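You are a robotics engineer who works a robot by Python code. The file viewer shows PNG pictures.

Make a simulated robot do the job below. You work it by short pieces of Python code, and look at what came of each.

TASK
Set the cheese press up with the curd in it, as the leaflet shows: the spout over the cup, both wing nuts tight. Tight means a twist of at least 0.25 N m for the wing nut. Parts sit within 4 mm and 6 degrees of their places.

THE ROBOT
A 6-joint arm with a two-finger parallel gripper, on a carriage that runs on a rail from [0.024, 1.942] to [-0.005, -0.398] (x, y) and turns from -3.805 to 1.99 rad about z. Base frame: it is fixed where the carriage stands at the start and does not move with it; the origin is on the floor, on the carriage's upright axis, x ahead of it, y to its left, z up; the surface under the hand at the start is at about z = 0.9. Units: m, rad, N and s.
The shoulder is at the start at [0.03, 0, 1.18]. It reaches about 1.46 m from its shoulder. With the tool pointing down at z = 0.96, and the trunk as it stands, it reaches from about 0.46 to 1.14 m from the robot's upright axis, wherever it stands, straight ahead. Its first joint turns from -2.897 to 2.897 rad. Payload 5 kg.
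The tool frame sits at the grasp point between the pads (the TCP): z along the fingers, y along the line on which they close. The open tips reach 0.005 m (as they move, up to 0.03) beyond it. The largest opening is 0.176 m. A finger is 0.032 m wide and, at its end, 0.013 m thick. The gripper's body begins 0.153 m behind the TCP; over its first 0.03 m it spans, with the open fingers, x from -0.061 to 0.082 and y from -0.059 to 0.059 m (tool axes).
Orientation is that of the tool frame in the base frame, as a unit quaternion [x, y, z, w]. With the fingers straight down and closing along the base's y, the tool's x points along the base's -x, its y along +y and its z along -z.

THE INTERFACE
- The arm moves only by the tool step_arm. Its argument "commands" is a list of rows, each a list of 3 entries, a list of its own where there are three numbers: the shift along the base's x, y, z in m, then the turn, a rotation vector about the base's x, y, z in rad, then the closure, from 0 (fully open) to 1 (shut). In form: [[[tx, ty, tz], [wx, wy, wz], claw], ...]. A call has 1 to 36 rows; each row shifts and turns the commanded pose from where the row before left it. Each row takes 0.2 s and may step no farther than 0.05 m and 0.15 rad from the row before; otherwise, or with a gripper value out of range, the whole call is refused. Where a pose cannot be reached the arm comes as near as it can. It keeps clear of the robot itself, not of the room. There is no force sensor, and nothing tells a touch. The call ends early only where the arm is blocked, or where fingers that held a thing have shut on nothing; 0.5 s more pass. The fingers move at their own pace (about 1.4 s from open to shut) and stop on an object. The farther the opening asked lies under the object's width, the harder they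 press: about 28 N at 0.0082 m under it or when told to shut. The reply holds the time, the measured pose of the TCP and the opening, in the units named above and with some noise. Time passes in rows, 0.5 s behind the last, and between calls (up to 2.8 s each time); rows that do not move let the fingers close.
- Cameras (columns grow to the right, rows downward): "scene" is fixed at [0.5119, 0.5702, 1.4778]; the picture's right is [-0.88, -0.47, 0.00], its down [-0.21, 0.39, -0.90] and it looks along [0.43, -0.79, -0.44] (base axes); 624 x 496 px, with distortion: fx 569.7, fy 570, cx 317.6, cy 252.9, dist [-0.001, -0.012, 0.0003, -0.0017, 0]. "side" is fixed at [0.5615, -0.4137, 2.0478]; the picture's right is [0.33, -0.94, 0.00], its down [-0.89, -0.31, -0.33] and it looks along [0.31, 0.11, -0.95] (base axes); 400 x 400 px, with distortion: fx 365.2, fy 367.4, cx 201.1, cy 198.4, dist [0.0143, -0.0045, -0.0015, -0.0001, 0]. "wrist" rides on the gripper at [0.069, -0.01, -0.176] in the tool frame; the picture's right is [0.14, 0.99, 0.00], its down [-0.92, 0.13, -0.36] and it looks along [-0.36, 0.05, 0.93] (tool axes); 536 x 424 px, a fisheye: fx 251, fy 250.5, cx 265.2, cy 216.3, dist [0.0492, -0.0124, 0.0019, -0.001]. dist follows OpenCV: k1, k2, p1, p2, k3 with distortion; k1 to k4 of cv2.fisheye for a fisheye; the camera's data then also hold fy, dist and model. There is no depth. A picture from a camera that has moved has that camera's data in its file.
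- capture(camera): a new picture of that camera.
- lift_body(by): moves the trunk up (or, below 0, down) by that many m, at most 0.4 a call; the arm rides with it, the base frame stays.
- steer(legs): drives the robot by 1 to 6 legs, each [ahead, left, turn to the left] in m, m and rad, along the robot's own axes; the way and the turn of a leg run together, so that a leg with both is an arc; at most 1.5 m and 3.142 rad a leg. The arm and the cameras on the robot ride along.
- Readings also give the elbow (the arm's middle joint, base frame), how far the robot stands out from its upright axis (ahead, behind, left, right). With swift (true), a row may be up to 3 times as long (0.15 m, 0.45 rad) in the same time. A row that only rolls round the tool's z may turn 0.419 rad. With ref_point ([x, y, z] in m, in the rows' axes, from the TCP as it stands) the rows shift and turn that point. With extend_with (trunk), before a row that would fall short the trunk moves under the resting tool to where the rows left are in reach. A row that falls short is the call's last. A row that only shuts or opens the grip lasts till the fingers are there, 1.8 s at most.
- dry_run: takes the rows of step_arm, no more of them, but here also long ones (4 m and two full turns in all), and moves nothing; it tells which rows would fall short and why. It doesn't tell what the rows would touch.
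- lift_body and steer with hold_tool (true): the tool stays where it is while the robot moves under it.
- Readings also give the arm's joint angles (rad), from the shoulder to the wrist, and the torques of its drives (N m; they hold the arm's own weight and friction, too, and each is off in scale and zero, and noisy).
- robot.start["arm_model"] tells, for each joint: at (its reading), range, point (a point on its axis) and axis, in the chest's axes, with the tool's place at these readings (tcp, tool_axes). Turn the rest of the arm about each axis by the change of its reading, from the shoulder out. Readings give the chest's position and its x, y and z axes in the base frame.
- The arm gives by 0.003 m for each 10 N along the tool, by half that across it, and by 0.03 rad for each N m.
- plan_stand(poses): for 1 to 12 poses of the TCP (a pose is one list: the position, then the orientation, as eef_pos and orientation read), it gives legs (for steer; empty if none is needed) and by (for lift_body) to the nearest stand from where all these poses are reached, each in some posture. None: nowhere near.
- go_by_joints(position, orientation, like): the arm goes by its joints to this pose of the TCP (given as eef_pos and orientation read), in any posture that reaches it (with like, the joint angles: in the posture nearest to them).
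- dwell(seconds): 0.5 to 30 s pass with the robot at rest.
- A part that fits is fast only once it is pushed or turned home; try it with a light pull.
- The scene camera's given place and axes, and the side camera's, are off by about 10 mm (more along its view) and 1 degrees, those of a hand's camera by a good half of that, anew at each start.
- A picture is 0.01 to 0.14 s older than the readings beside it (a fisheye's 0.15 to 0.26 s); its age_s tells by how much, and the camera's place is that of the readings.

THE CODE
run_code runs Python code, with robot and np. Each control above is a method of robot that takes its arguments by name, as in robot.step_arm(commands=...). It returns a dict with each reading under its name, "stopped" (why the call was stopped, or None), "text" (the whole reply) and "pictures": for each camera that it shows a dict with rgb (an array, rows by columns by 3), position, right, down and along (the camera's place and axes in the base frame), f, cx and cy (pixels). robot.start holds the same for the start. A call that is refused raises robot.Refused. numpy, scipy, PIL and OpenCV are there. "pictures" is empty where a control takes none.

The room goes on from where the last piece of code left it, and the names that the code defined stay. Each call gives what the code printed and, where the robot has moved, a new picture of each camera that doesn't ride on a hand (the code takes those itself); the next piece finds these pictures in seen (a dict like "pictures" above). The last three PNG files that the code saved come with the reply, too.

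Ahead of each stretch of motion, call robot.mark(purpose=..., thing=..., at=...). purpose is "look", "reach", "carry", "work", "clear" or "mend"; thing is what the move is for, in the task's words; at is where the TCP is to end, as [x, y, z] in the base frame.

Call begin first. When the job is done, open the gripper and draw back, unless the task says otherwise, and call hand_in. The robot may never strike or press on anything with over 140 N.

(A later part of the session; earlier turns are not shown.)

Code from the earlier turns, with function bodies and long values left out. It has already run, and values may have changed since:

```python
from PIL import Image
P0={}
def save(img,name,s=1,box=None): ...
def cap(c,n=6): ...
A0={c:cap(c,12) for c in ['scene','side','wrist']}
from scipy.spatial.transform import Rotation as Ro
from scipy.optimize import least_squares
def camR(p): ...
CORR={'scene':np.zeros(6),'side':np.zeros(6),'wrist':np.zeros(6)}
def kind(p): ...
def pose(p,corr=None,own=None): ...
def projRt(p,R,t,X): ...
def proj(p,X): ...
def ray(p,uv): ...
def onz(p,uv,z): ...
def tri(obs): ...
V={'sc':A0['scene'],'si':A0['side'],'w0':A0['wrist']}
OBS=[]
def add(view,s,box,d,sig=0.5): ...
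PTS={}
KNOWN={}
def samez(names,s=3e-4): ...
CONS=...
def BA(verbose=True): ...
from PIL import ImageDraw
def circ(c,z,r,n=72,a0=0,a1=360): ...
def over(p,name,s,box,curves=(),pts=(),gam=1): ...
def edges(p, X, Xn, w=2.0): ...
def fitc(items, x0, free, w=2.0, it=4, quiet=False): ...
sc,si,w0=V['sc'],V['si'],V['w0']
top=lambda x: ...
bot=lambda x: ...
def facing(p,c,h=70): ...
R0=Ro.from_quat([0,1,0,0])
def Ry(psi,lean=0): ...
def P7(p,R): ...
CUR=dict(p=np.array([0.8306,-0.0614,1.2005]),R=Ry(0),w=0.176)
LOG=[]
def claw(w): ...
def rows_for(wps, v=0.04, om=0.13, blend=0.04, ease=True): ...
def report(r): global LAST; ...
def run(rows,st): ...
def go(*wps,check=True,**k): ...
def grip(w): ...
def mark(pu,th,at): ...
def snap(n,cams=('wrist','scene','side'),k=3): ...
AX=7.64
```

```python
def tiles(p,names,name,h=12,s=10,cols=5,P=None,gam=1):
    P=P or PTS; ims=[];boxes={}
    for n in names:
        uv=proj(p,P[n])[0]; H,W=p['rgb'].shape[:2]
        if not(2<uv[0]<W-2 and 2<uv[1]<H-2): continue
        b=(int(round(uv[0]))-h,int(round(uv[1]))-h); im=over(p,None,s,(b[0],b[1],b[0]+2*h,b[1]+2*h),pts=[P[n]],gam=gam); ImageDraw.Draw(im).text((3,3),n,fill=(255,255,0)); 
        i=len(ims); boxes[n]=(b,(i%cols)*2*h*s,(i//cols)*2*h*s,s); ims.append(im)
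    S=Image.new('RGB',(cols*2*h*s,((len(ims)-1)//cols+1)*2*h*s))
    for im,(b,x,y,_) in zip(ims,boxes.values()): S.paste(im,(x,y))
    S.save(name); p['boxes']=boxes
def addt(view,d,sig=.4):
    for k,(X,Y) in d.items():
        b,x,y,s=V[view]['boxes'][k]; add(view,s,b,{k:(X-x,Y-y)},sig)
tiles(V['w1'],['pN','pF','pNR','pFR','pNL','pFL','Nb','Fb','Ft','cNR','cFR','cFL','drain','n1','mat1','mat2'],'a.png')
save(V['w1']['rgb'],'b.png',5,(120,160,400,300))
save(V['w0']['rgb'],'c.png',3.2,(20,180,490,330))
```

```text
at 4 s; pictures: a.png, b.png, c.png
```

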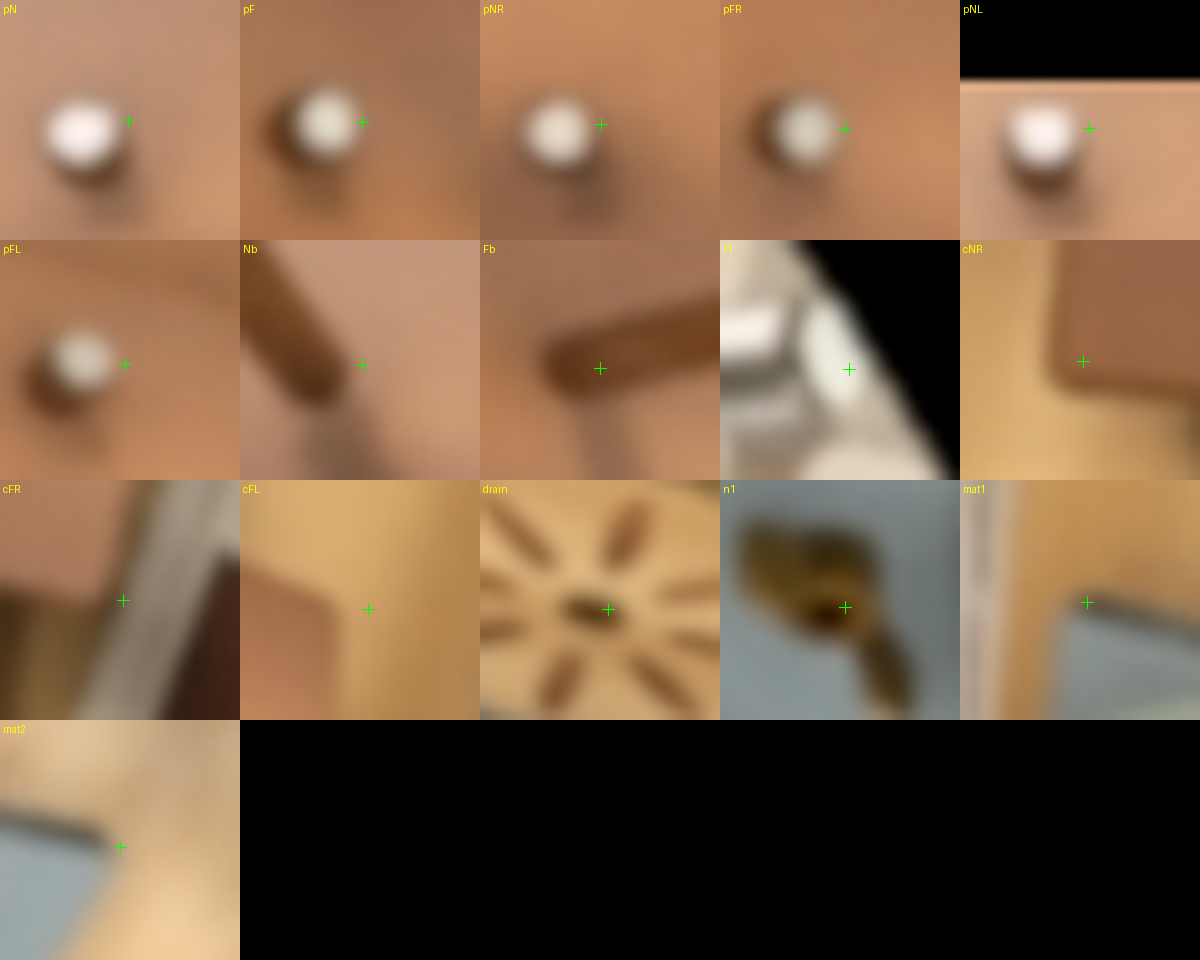

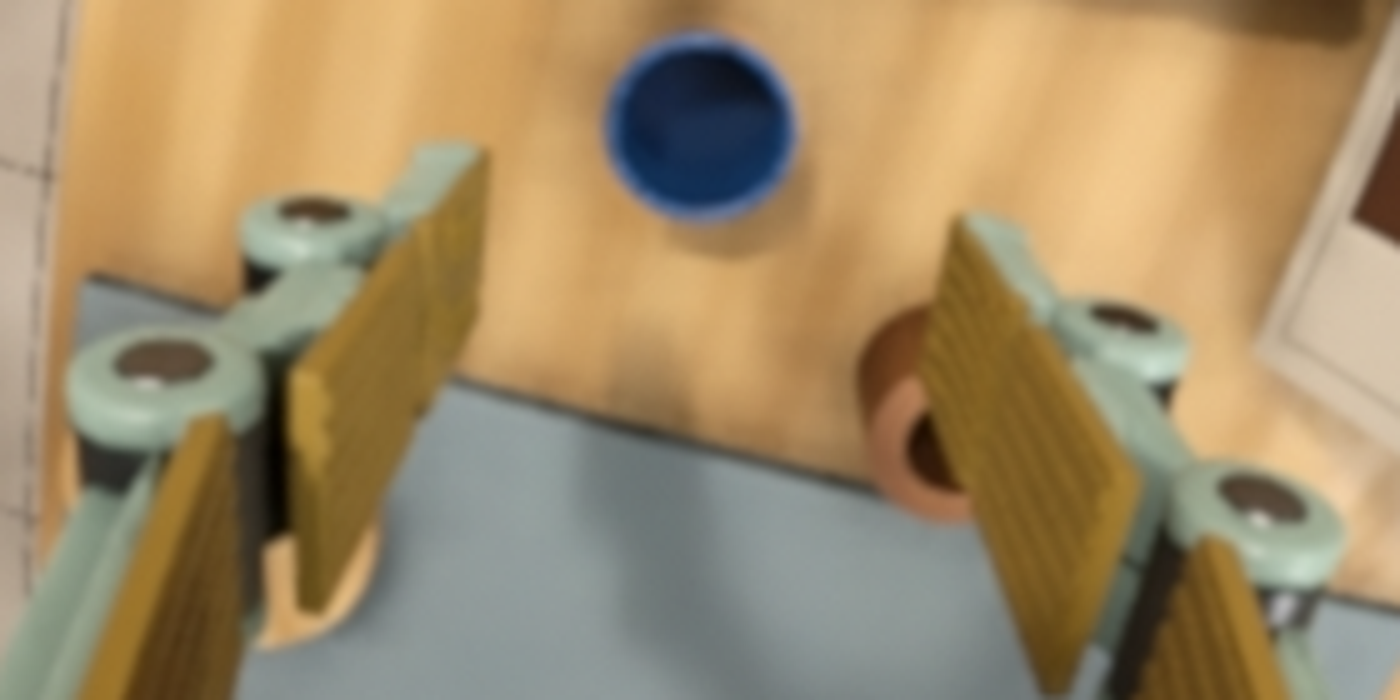

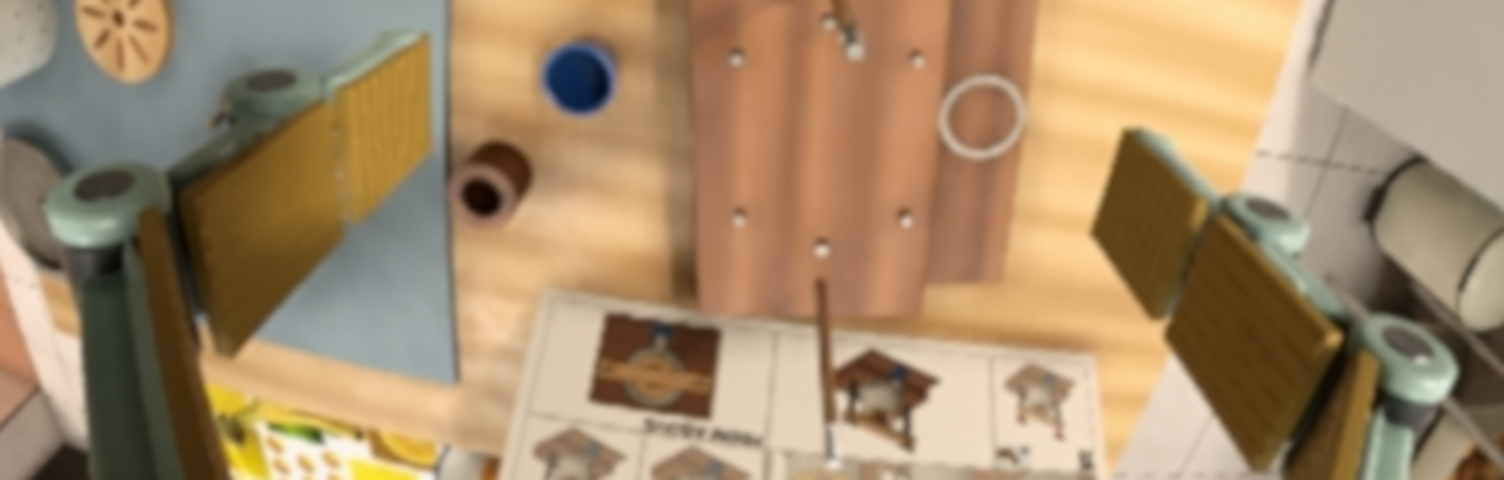

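```python
RCT=R0.as_matrix().T@camR(w0); TCT=R0.as_matrix().T@(w0['position']-np.array([0.8306,-0.0615,1.2008]))
print(TCT)
def toolpose(p,own=None):
    if '_R' not in p: p['_R']=camR(p)
    R=p['_R']@RCT.T; t=np.array(p['position'])
    o=own if own is not None else p.get('own')
    if o is not None: t=t+o[:3]; R=Ro.from_rotvec(o[3:]).as_matrix()@R
    return R,t-R@TCT
R,t=toolpose(V['w1']); print(t,V['w1']['meas'][0],CUR['p'],(Ro.from_matrix(R)*CUR['R'].inv()).as_rotvec())
AM=robot.start['arm_model']
def fk(q,chest=(0,0,1.18)):
    p=np.array(AM['tcp']);R=Ro.from_matrix(np.array(AM['tool_axes']).T)
    for i in range(6,-1,-1):
        a=np.array(AM['axis'][i]); 
        if np.linalg.norm(a)<.5: continue
        r=Ro.from_rotvec(a/np.linalg.norm(a)*(q[i]-AM['at'][i])); c=np.array(AM['point'][i]); p=c+r.apply(p-c); R=r*R
    return p+np.array(chest),R
p,R=fk(LAST['joint angles']); print('fk',p,(R*CUR['R'].inv()).as_rotvec(),LAST['chest position'])
addt('w1',dict(pN=(82,132),pF=(328,122),pNR=(561,131),pFR=(808,130),pNL=(1043,133),pFL=(84,360),Nb=(317,380),Fb=(571,370),Ft=(833,355),cNR=(1052,381),cFR=(97,603),cFL=(340,606),drain=(592,613),n1=(826,613),mat1=(1066,608),mat2=(108,850)))
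add('w1',5,(120,160),dict(cup=(701,127),k1ml=(313,210),k1mu=(163,361),k1pl=(1124,319),k1pu=(1262,499)),.4)
add('sc1',5,(220,80),dict(k1pu=(239,740),k1pl=(247,877),k1mu=(578,792),k1ml=(572,932)),.3)
add('w0',3.2,(20,180),dict(k0ml=(269,79),k0mu=(103,184),k0pl=(1269,210),k0pu=(1408,341)),.5)
add('sc',5,(240,0),dict(k0pu=(282,829),k0pl=(286,1038),k0mu=(658,627),k0ml=(651,801)),.3)
KV=['0','1']
def kn(C,O,P,det=False):
    r=[];xs=[];D={}
    for v in KV:
        R,t=toolpose(V['w'+v],O['w'+v])
        for l in 'ul':
            a=(P[f'k{v}p{l}']-t)@R;b=(P[f'k{v}m{l}']-t)@R; r+=[(a[1]+b[1])/5e-4,(a[2]-b[2])/3e-4]; xs+=[a[0],b[0]]; D[v+l]=(a,b)
    return D if det else np.r_[r,(np.array(xs)-np.mean(xs))/2e-4]
CONS2=[kn]
BA()
for k,v in kn(None,{k:V[k]['own'] for k in('w0','w1')},PTS,True).items(): print(k,v)
print(V['w0']['own'],V['w1']['own'])
```

```text
[ 0.0693 -0.0103 -0.1759]
[ 0.9277 -0.1735  1.0394] [ 0.9263 -0.1742  1.0383] [ 0.9256 -0.1725  1.04  ] [ 0.0015 -0.0005  0.0008]
fk [ 0.9265 -0.1737  1.0393] [ 0.0017  0.0002 -0.0016] [-0.0004, 0.0009, 1.1791]
rms 0.17759704047603064 [('sc', 'Ft', array([-0.2, -1.1]))]
{'scene': array([ 0.0007,  0.0003, -0.0096,  0.003 ,  0.0092,  0.002 ]), 'side': array([ 0.0011, -0.0088,  0.0036, -0.001 ,  0.0036,  0.0044]), 'wrist': array([ 0.0025, -0.0059, -0.0031, -0.0033,  0.0048, -0.0035])}
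sd [0.0019 0.0044 0.0037 0.0019 0.0021 0.0015 0.0047 0.0049 0.0056 0.0041 0.0039 0.0022 0.0004 0.0018 0.0044 0.0016 0.0019 0.0013]
Fb [ 1.0316 -0.0071  0.9452] [0.001  0.001  0.0049]
Ft [ 1.0316 -0.007   1.1043] [0.001  0.001  0.0048]
Nb [ 0.8323 -0.0344  0.9453] [0.0007 0.0008 0.0049]
Nt [ 0.8323 -0.0342  1.1043] [0.0007 0.0008 0.0048]
block [ 1.009  -0.2306  0.9357] [0.0014 0.0014 0.0052]
cFL [1.0489 0.0626 0.9452] [0.0011 0.0012 0.0049]
cFR [ 1.0677 -0.0803  0.9452] [0.0011 0.001  0.0049]
cNL [0.7958 0.029  0.9452] [0.001  0.0011 0.0049]
cNR [ 0.8158 -0.1137  0.9451] [0.0008 0.0008 0.0049]
cup [ 0.9232 -0.1708  0.9271] [0.0008 0.0009 0.0051]
curd [ 1.0758 -0.4278  0.9556] [0.0018 0.0023 0.0054]
drain [ 0.9237 -0.5359  0.9205] [0.0012 0.0024 0.0053]
h1 [ 0.7818 -0.4996  0.9343] [0.0012 0.0023 0.0053]
h2 [ 0.7789 -0.7005  0.9343] [0.0015 0.0031 0.0053]
k0ml [ 0.8146 -0.1686  1.2397] [0.0007 0.0007 0.0047]
k0mu [ 0.8146 -0.1693  1.2901] [0.0007 0.0007 0.0047]
k0pl [0.8145 0.0453 1.2398] [0.0007 0.0009 0.0047]
k0pu [0.8144 0.0459 1.29  ] [0.0007 0.0009 0.0047]
k1ml [ 0.8676 -0.1648  1.0543] [0.0006 0.0007 0.0048]
k1mu [ 0.8666 -0.1651  1.1046] [0.0006 0.0007 0.0048]
k1pl [ 0.9827 -0.1495  1.0544] [0.0007 0.0007 0.0048]
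k1pu [ 0.9838 -0.1494  1.1047] [0.0007 0.0007 0.0048]
knob [ 0.817  -0.3165  0.9442] [0.001  0.0016 0.0052]
lFL [1.0401 0.1275 0.9064] [0.0014 0.0015 0.005 ]
lNL [0.7869 0.0926 0.9064] [0.0011 0.0013 0.005 ]
mat1 [ 0.7635 -0.265   0.904 ] [0.0009 0.0011 0.0051]
mat2 [ 1.2029 -0.2712  0.9039] [0.002  0.0014 0.0051]
mould [ 0.9275 -0.6782  0.9923] [0.0018 0.0032 0.0055]
n1 [ 0.9758 -0.434   0.9206] [0.0012 0.0021 0.0053]
n2 [ 0.8324 -0.6674  0.9205] [0.0016 0.003  0.0053]
pF [ 1.0019 -0.0114  0.9554] [0.0009 0.001  0.0049]
pFL [0.9746 0.0355 0.9555] [0.0009 0.0011 0.0049]
pFR [ 0.9878 -0.0639  0.9555] [0.0009 0.0009 0.0049]
pN [ 0.861  -0.0305  0.9555] [0.0007 0.0009 0.0049]
pNL [0.8751 0.0219 0.9555] [0.0008 0.001  0.0049]
pNR [ 0.8883 -0.0774  0.9555] [0.0007 0.0008 0.0049]
ring [0.918  0.0811 0.9101] [0.0011 0.0013 0.0051]
s1 [ 0.831  -0.4398  1.0267] [0.0011 0.002  0.0051]
s2 [ 0.8303 -0.4952  1.0267] [0.0011 0.0022 0.0051]
traypin [ 1.1095 -0.6855  0.9162] [0.0024 0.0034 0.0057]
0u (array([ 0.0164,  0.1076, -0.089 ]), array([ 0.0163, -0.1076, -0.0891]))
0l (array([ 0.0162,  0.1069, -0.0388]), array([ 0.0163, -0.107 , -0.0387]))
1u (array([ 0.0163,  0.0591, -0.0654]), array([ 0.0163, -0.0591, -0.0654]))
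1l (array([ 0.0163,  0.058 , -0.0151]), array([ 0.0163, -0.0581, -0.0151]))
[ 0.0001 -0.0002  0.0002  0.     -0.0008  0.0008] [-0.0002  0.0002 -0.0002  0.0006  0.0002 -0.001 ]
at 4 s; pictures: none, as the robot has not moved
```

```python
def ontool(p,wv,uv,axis,val):
    R,t=toolpose(V[wv]); o,v=ray(p,uv); o=(o-t)@R; v=v@R; return o+v*(val-o[axis])/v[axis]
def px(X,Y,s,b): return (X/s+b[0]-.5,Y/s+b[1]-.5)
for uv,y in[((428,35),-.088),((432,152),-.088),((1127,131),.088),((1093,233),.088)]: print(ontool(w0,'w0',px(*uv,3.2,(20,180)),1,y))
for uv in[(518,948),(619,962)]: print(ontool(sc,'w0',px(*uv,5,(240,0)),1,-.088))
def ext(w): return .03-(.098-np.sqrt(.098**2-(w/2-.023)**2))
def fingers(wv,w=None):
    R,t=toolpose(V[wv]); w=w or V[wv]['meas'][2]; e=ext(w); C=[]
    for s in(1,-1):
        c=np.array([[.016,s*w/2,e],[-.016,s*w/2,e],[-.016,s*(w/2+.013),e],[.016,s*(w/2+.013),e],[.016,s*w/2,e],[.016,s*w/2,e-.04]])
        C.append(np.concatenate([np.linspace(c[i],c[i+1],8) for i in range(5)])@R.T+t)
    return C
over(sc,'a.png',9,(265,150,380,250),fingers('w0'))
over(V['sc1'],'b.png',12,(255,230,355,300),fingers('w1'))
over(V['w1'],'c.png',7,(170,165,350,260),fingers('w1'))
```

```text
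[ 0.0159 -0.088   0.0028]
[-0.0162 -0.088   0.0038]
[0.0155 0.088  0.002 ]
[-0.0147  0.088   0.0027]
[-0.0161 -0.088   0.0062]
[ 0.0165 -0.088   0.005 ]
at 4 s; pictures: a.png, b.png, c.png
```

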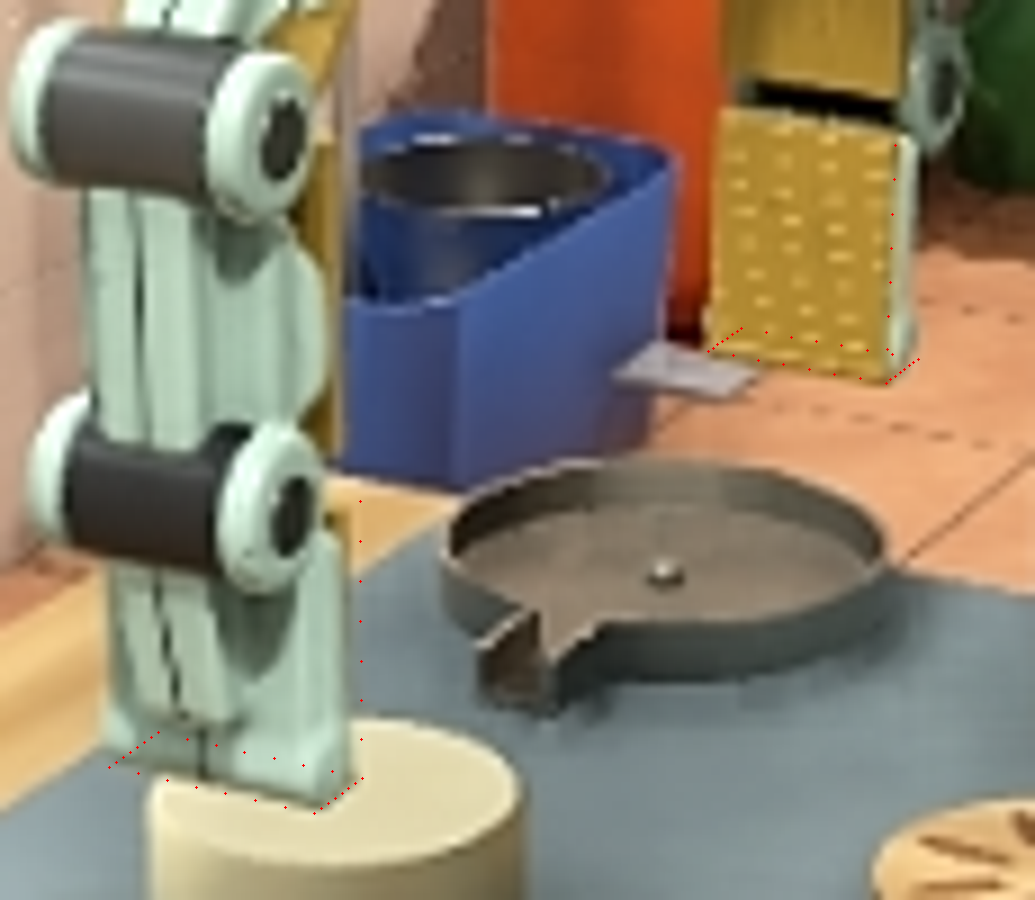

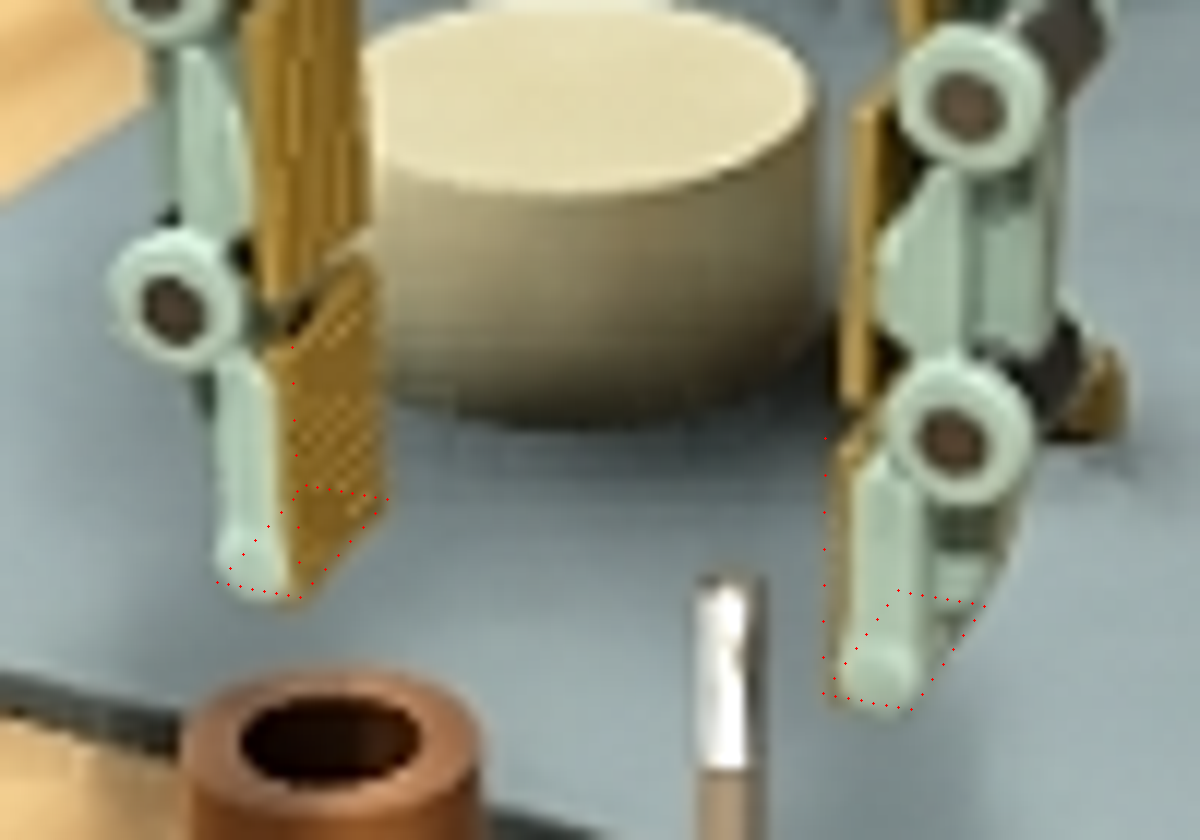

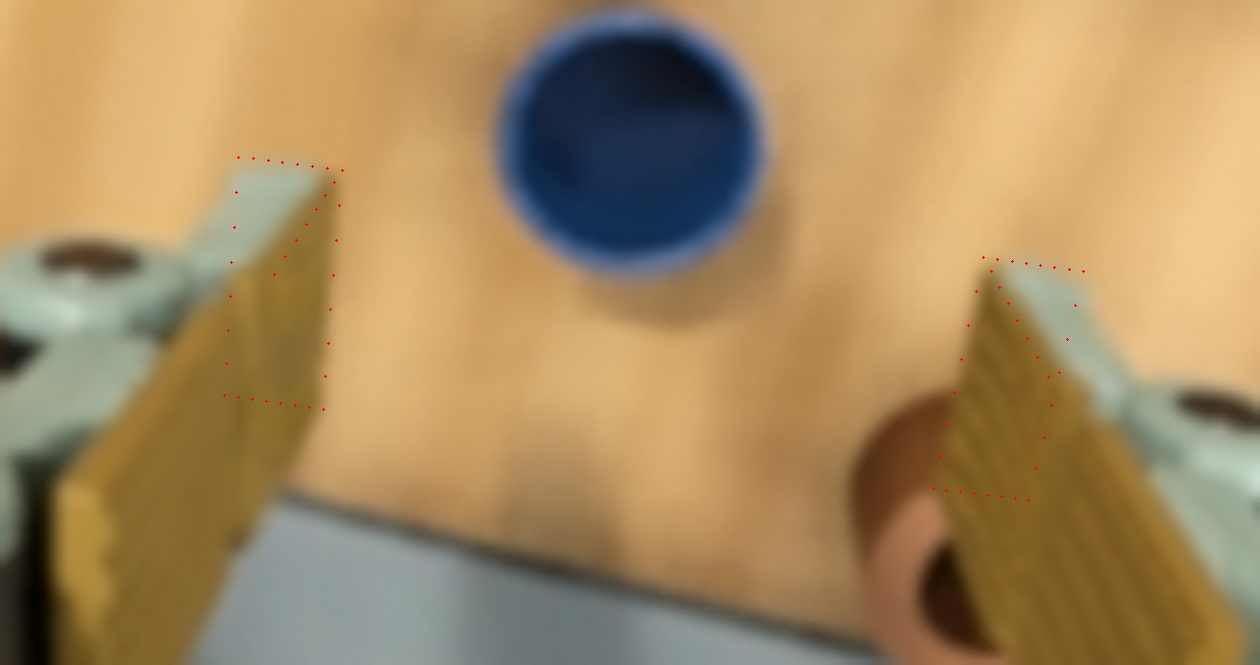

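```python
CONS2=[kn,lambda C,O,P:[(kn(C,O,P,True)['0l'][0][2]+.0388)/3e-4]]
w1=V['w1']
m=fitc([(w1,top,0,360),(w0,top,0,360),(sc,top,0,360),(si,top,0,360)],dict(x=.9232,y=-.1708,z=.927,r=.023),['x','y','z','r'],w=1.0)
m2=fitc([(w0,top,0,360),(sc,top,0,360)],dict(x=.918,y=.0811,z=.910,r=.024),['x','y','z','r'],w=1.0)
m3=fitc([(w0,top,0,360),(sc,top,0,360)],dict(x=.918,y=.0811,z=.910,r=.03),['x','y','z','r'],w=1.0)
tgt=np.array([.9232,-.1708,.9375])+np.array([-.001,.001,0])
mark('reach','cup',tgt)
go(([tgt[0],tgt[1],.99],None,.07),(tgt,None,.07),v=.03)
snap(2)
grip(.039)
snap(3)
save(V['w3']['rgb'],'a.png',5,(130,110,400,300))
save(V['sc3']['rgb'],'b.png',7,(240,240,380,370))
```

```text
{'x': 0.9222, 'y': -0.1713, 'z': 0.9284, 'r': 0.0213} [(50, 0.38), (48, 0.51), (64, 0.37), (72, 0.22)]
{'x': 0.9184, 'y': 0.0811, 'z': 0.9101, 'r': 0.0228} [(72, 0.1), (71, 0.3)]
{'x': 0.9183, 'y': 0.0806, 'z': 0.911, 'r': 0.0279} [(67, 0.24), (68, 0.19)]
t 5.2 pos [0.922, -0.1706, 0.936] err mm [-0.2 -0.8 -1.5] mrad [ 1.  2. -0.] w 0.0688 stop None 
   q [0.188, 0.888, 0.0, 1.426, 0.002, 0.833, 1.248] tau [0.19, -63.82, 2.71, -26.45, -0.25, -0.28, 0.27]
t 6.5 pos [0.922, -0.1706, 0.936] err mm [-0.2 -0.8 -1.5] mrad [ 1.  2. -0.] w 0.0462 stop None 
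   q [0.188, 0.887, 0.0, 1.426, 0.002, 0.831, 1.248] tau [-0.78, -63.58, 2.95, -27.5, -0.04, -0.52, 0.48]
at 6 s; pictures: scene, side, a.png, b.png
```

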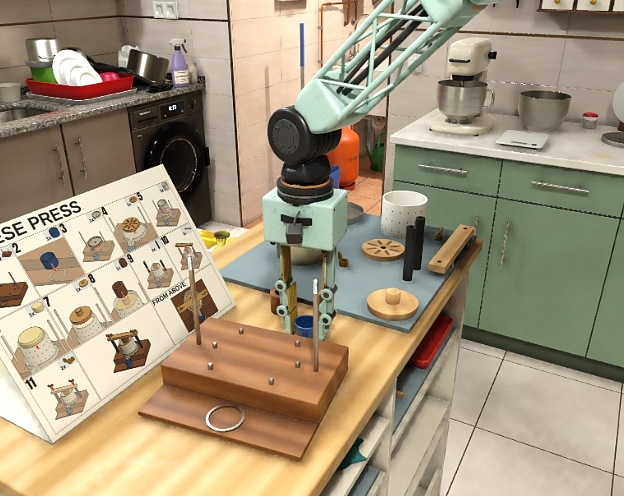

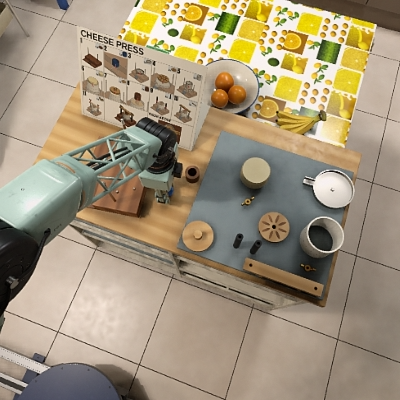

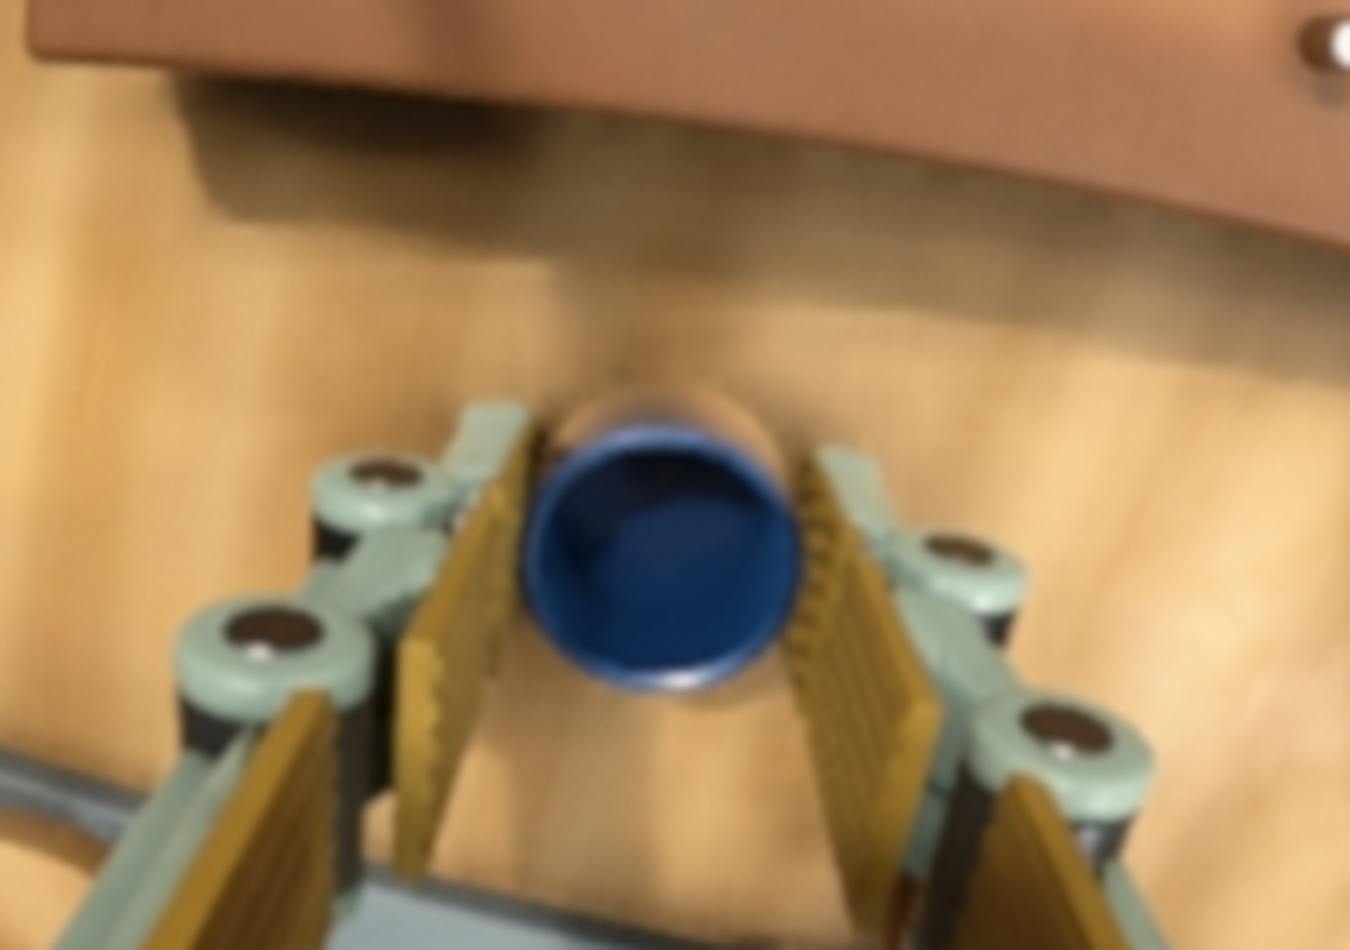

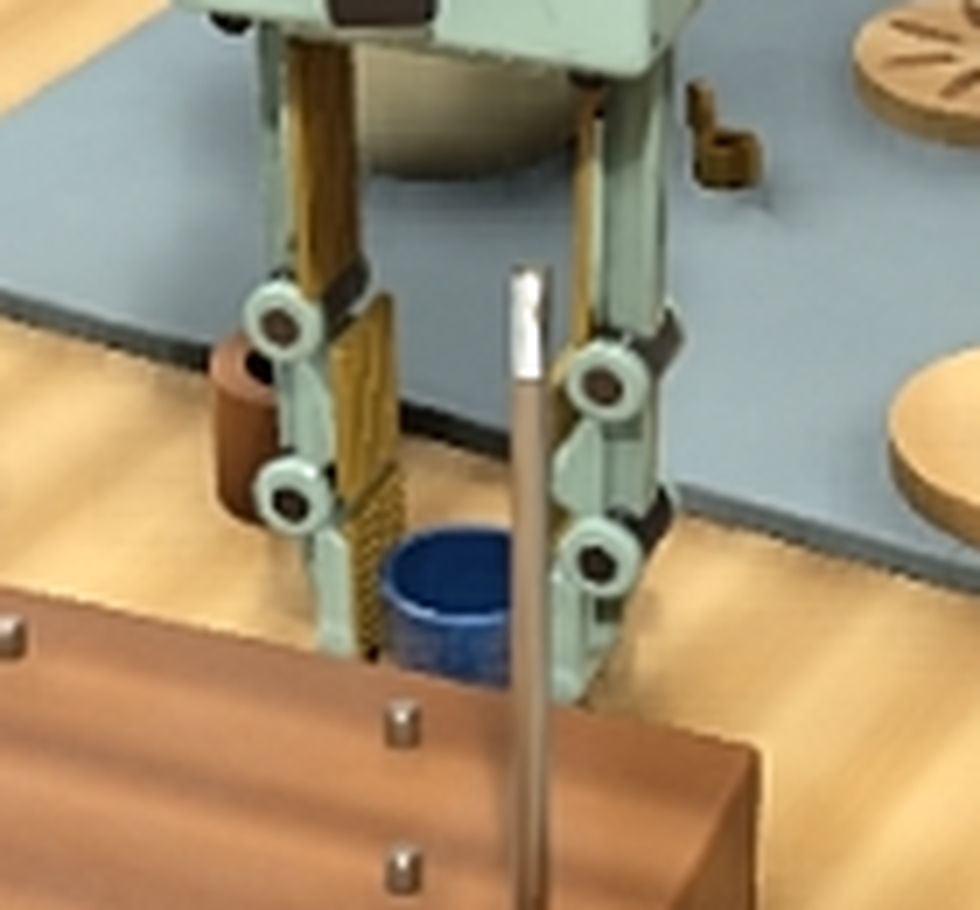

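```python
for k in('w2','w3'): print(toolpose(V[k])[1]-V[k]['meas'][0])
mark('carry','cup',[.918,.081,.947])
go(([.924,-.168,1.025],None,None),([.9185,.081,1.025],None,None),([.9183,.081,.965],None,None),blend=.03)
snap(4)
print(toolpose(V['w4'])[1]-V['w4']['meas'][0])
rg=[circ((.9183,.081),.9105,r,36) for r in(.0235,.028)]
over(V['w4'],'a.png',5,(130,110,400,330),rg)
over(V['sc4'],'b.png',10,(170,340,290,450),rg)
save(V['w4']['rgb'],'c.png',2.4)
```

```text
[0.0003 0.0001 0.0017]
[0.0002 0.0001 0.0016]
t 9.1 pos [0.9202, 0.0808, 0.963] err mm [ 1.9 -0.2 -2. ] mrad [ 1.  2. -0.] w 0.0462 stop None 
   q [-0.091, 0.845, 0.0, 1.457, 0.003, 0.841, 1.525] tau [-0.82, -60.18, 2.44, -26.58, -0.11, -0.36, 0.28]
[ 0.0007  0.0003 -0.0002]
at 9 s; pictures: scene, side, a.png, b.png, c.png
```

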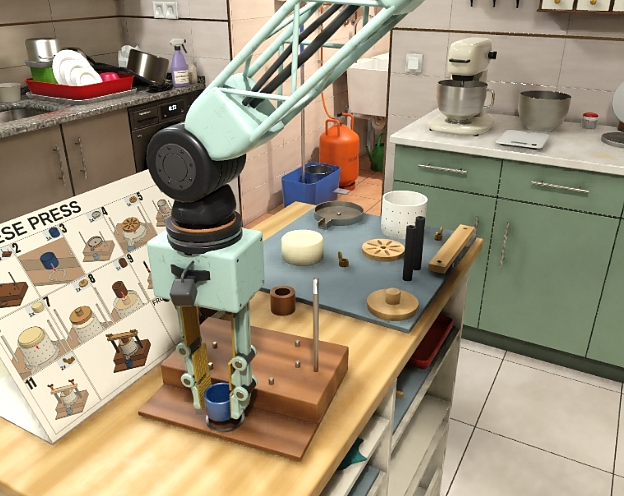

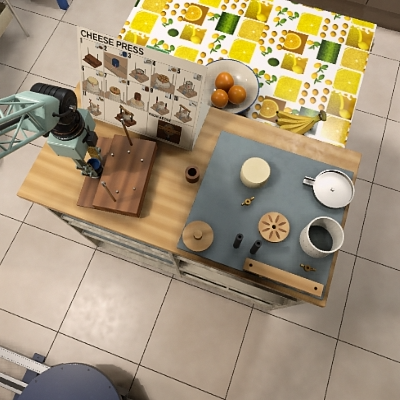

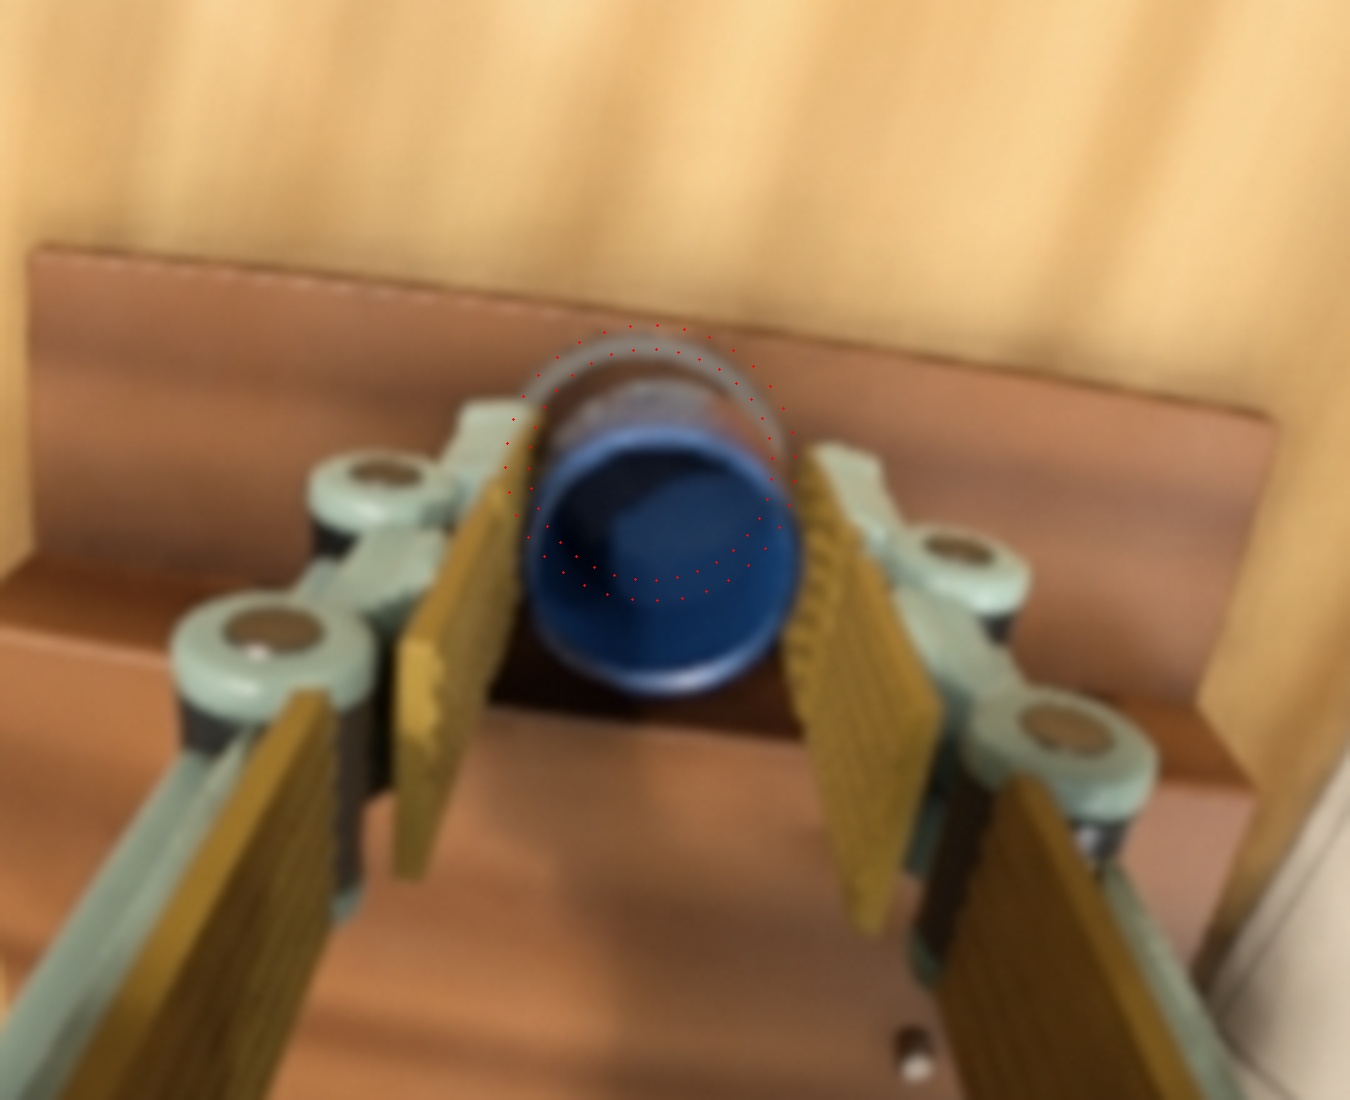

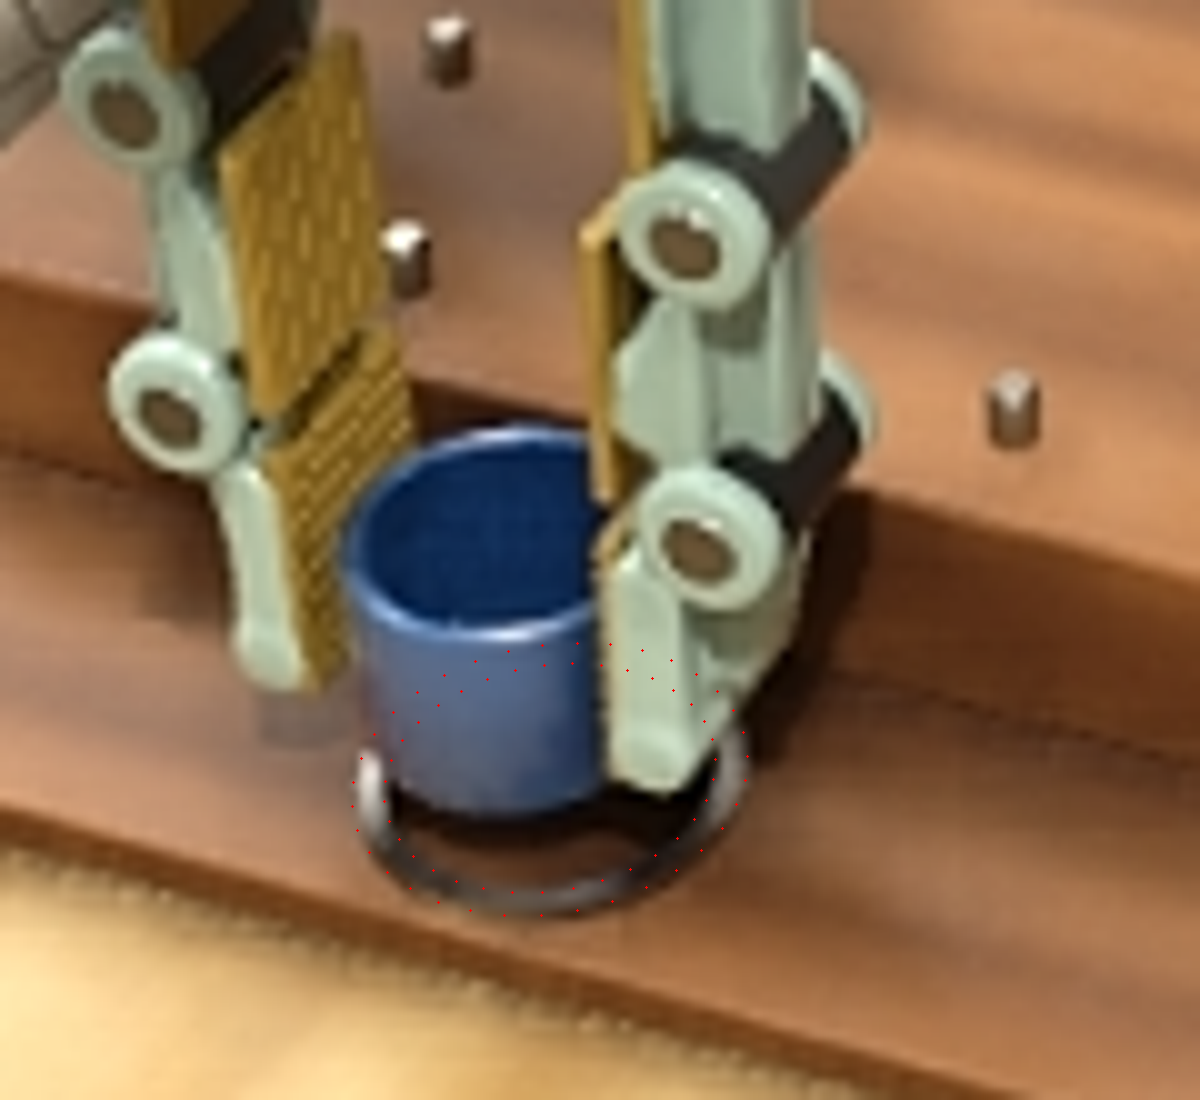

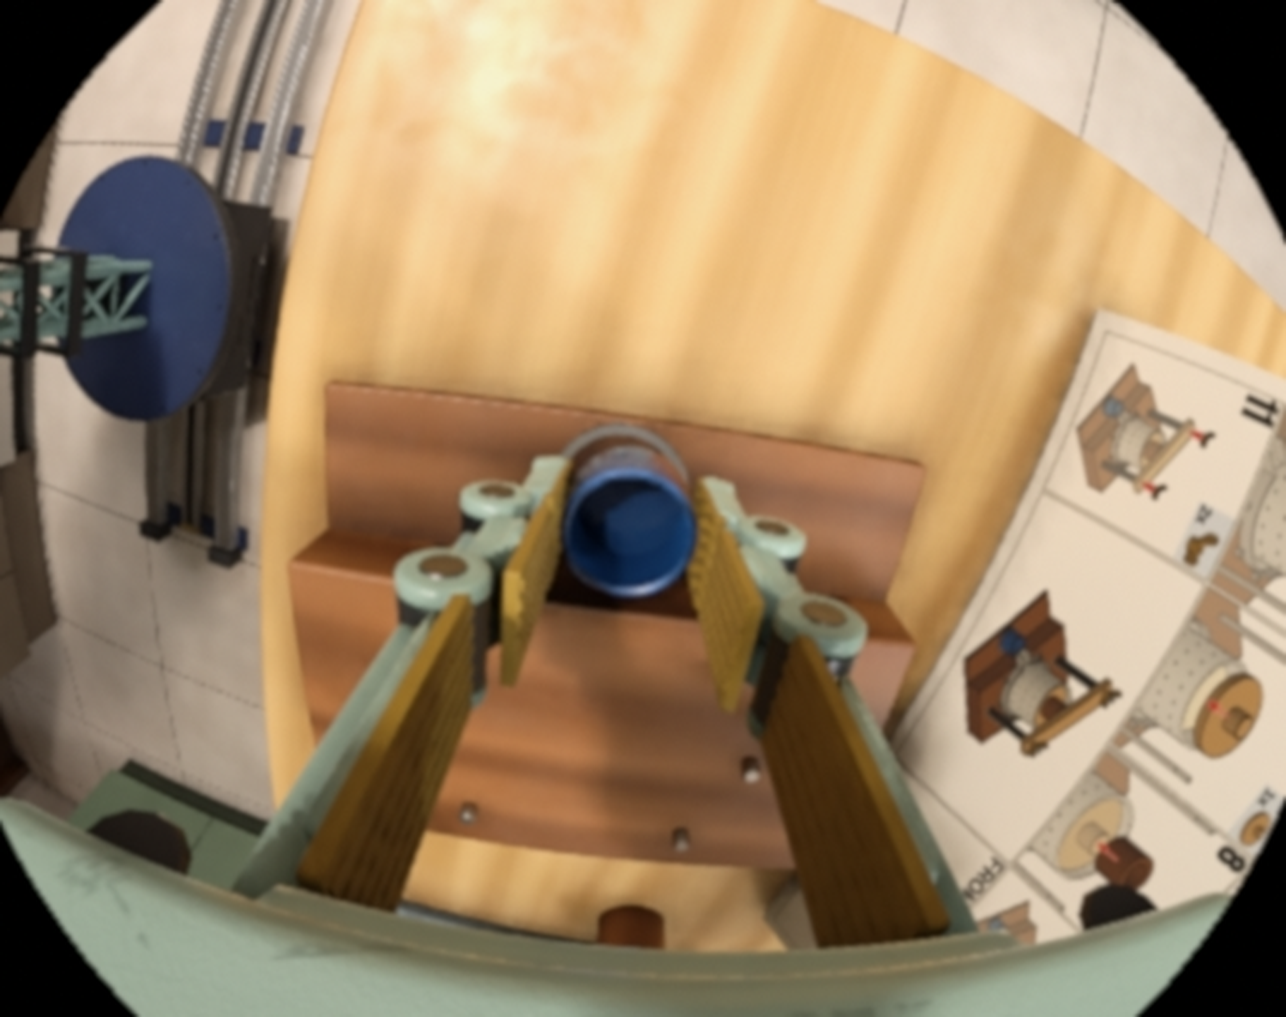

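```python
import inspect
add('w4',5,(130,110),dict(lNL=(28,249),lFL=(1279,419),pF=(916,1066),k4ml=(386,473),k4mu=(273,631),k4pl=(959,549),k4pu=(1066,730),cFL=(1259,795)),.4)
add('w4',2.4,(0,0),dict(pNR=(468,814),pFR=(682,843)),.6)
add('sc4',10,(170,340),dict(k4pu=(124,113),k4pl=(169,415),k4mu=(685,245),k4ml=(699,549)),.3)
KV.append('4')
def BA(verbose=True):
    names=sorted({k for v,k,_,_ in OBS if k not in KNOWN and sum(o[1]==k for o in OBS)>1})
    for n in names:
        if n not in PTS: PTS[n]=tri([(V[v],uv) for v,k,uv,_ in OBS if k==n])
    views=sorted({o[0] for o in OBS}); wv=[v for v in views if kind(V[v])=='wrist']
    byv={v:[o for o in OBS if o[0]==v and (o[1] in names or o[1] in KNOWN)] for v in views}
    def un(x):
        C={'scene':x[:6],'side':x[6:12],'wrist':x[12:18]}
        O={v:x[18+6*i:24+6*i] for i,v in enumerate(wv)}; o=18+6*len(wv)
        P={n:x[o+3*i:o+3*i+3] for i,n in enumerate(names)}; P.update(KNOWN); return C,O,P
    def f(x,det=False):
        C,O,P=un(x); r=[]; D=[]
        for v in views:
            if not byv[v]: continue
            R,t=pose(V[v],C,O.get(v,np.zeros(6)))
            e=projRt(V[v],R,t,np.array([P[o[1]] for o in byv[v]]))-np.array([o[2] for o in byv[v]])
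            r.append((e/np.array([o[3] for o in byv[v]])[:,None]).ravel())
            if det: D+=[(v,o[1],ee) for o,ee in zip(byv[v],e)]
        if det: return D
        for k,s in(('scene',1),('side',1),('wrist',.55)): r.append(C[k]/(s*np.array([.007,.007,.012,.012,.012,.012])))
        for v in wv: r.append(O[v]/np.array([.0008]*3+[.0015]*3))
        for c in CONS: r.append(np.ravel(c(P)))
        for c in CONS2: r.append(np.ravel(c(C,O,P)))
        return np.concatenate(r)
    x0=np.r_[CORR['scene'],CORR['side'],CORR['wrist'],np.concatenate([V[v].get('own',np.zeros(6)) for v in wv]),np.concatenate([PTS[n] for n in names])]
    s=least_squares(f,x0,x_scale=.01,loss='soft_l1',f_scale=2,max_nfev=15)
    C,O,P=un(s.x); CORR.update(C); PTS.update(P)
    for v in wv: V[v]['own']=O[v]
    D=f(s.x,True)
    print('rms',np.sqrt(np.mean([e@e/2 for _,_,e in D])),[(v,k,e.round(1)) for v,k,e in D if np.hypot(*e)>1.0])
    print(CORR)
    for v in wv: print(v,O[v],'tool-meas',toolpose(V[v])[1]-V[v]['meas'][0],'tool-cmd',toolpose(V[v])[1]-V[v]['cmd']['p'])
    for n in (names if verbose is True else verbose): print(n,PTS[n])
BA(['ring','Nt','Ft','lNL','cup'])
w4,sc4=V['w4'],V['sc4']
print(toolpose(w4)[1], fk(LAST['joint angles'])[0])
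m=fitc([(w4,top,0,360),(sc4,top,-90,130)],dict(x=.920,y=.081,z=.953,r=.0232),['x','y','z','r'],w=1.5)
m3=fitc([(w4,top,40,140),(w0,top,0,360),(sc,top,0,360),(sc4,top,30,200)],dict(x=.918,y=.0811,z=.910,r=.028),['x','y','z','r'],w=1.5)
rg=[circ(*top(m3),36),circ(*top(m),36),circ((m['x'],m['y']),m['z']-.031,.021,36)]
over(w4,'a.png',10,(210,160,310,260),rg)
over(sc4,'b.png',14,(190,370,260,440),rg)
```

```text
rms 0.2367481136525596 [('sc', 'Ft', array([-0.3, -1.1])), ('w4', 'pNR', array([-0.1,  2.4]))]
{'scene': array([ 0.0011,  0.    , -0.006 ,  0.003 ,  0.0093,  0.0024]), 'side': array([ 0.0009, -0.0088,  0.0068, -0.0012,  0.0031,  0.0046]), 'wrist': array([ 0.0026, -0.0065, -0.0028, -0.0047,  0.0042, -0.0037])}
w0 [ 0.0003 -0.0005 -0.0001  0.0004  0.0002  0.0007] tool-meas [ 0.0006 -0.0007 -0.0001] tool-cmd [ 0.0002 -0.0005  0.0002]
w1 [-0.0008  0.      0.      0.0009  0.     -0.0015] tool-meas [0.0004 0.0008 0.0011] tool-cmd [ 0.0011 -0.0009 -0.0006]
w4 [ 0.0004  0.0004  0.0001 -0.0014  0.0003  0.0009] tool-meas [ 0.0011  0.0005 -0.    ] tool-cmd [ 0.003   0.0003 -0.002 ]
ring [0.9173 0.0803 0.9114]
Nt [ 0.832  -0.0346  1.1045]
Ft [ 1.0303 -0.0075  1.1046]
lNL [0.7867 0.092  0.9077]
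cup [ 0.9225 -0.1706  0.9281]
[0.9213 0.0813 0.963 ] [0.9217 0.0821 0.9638]
{'x': 0.9214, 'y': 0.0802, 'z': 0.9543, 'r': 0.0232} [(70, 0.11), (31, 0.19)]
{'x': 0.9192, 'y': 0.0813, 'z': 0.9082, 'r': 0.0285} [(3, 0.05), (69, 0.1), (49, 0.4), (25, 0.34)]
at 9 s; pictures: a.png, b.png
```

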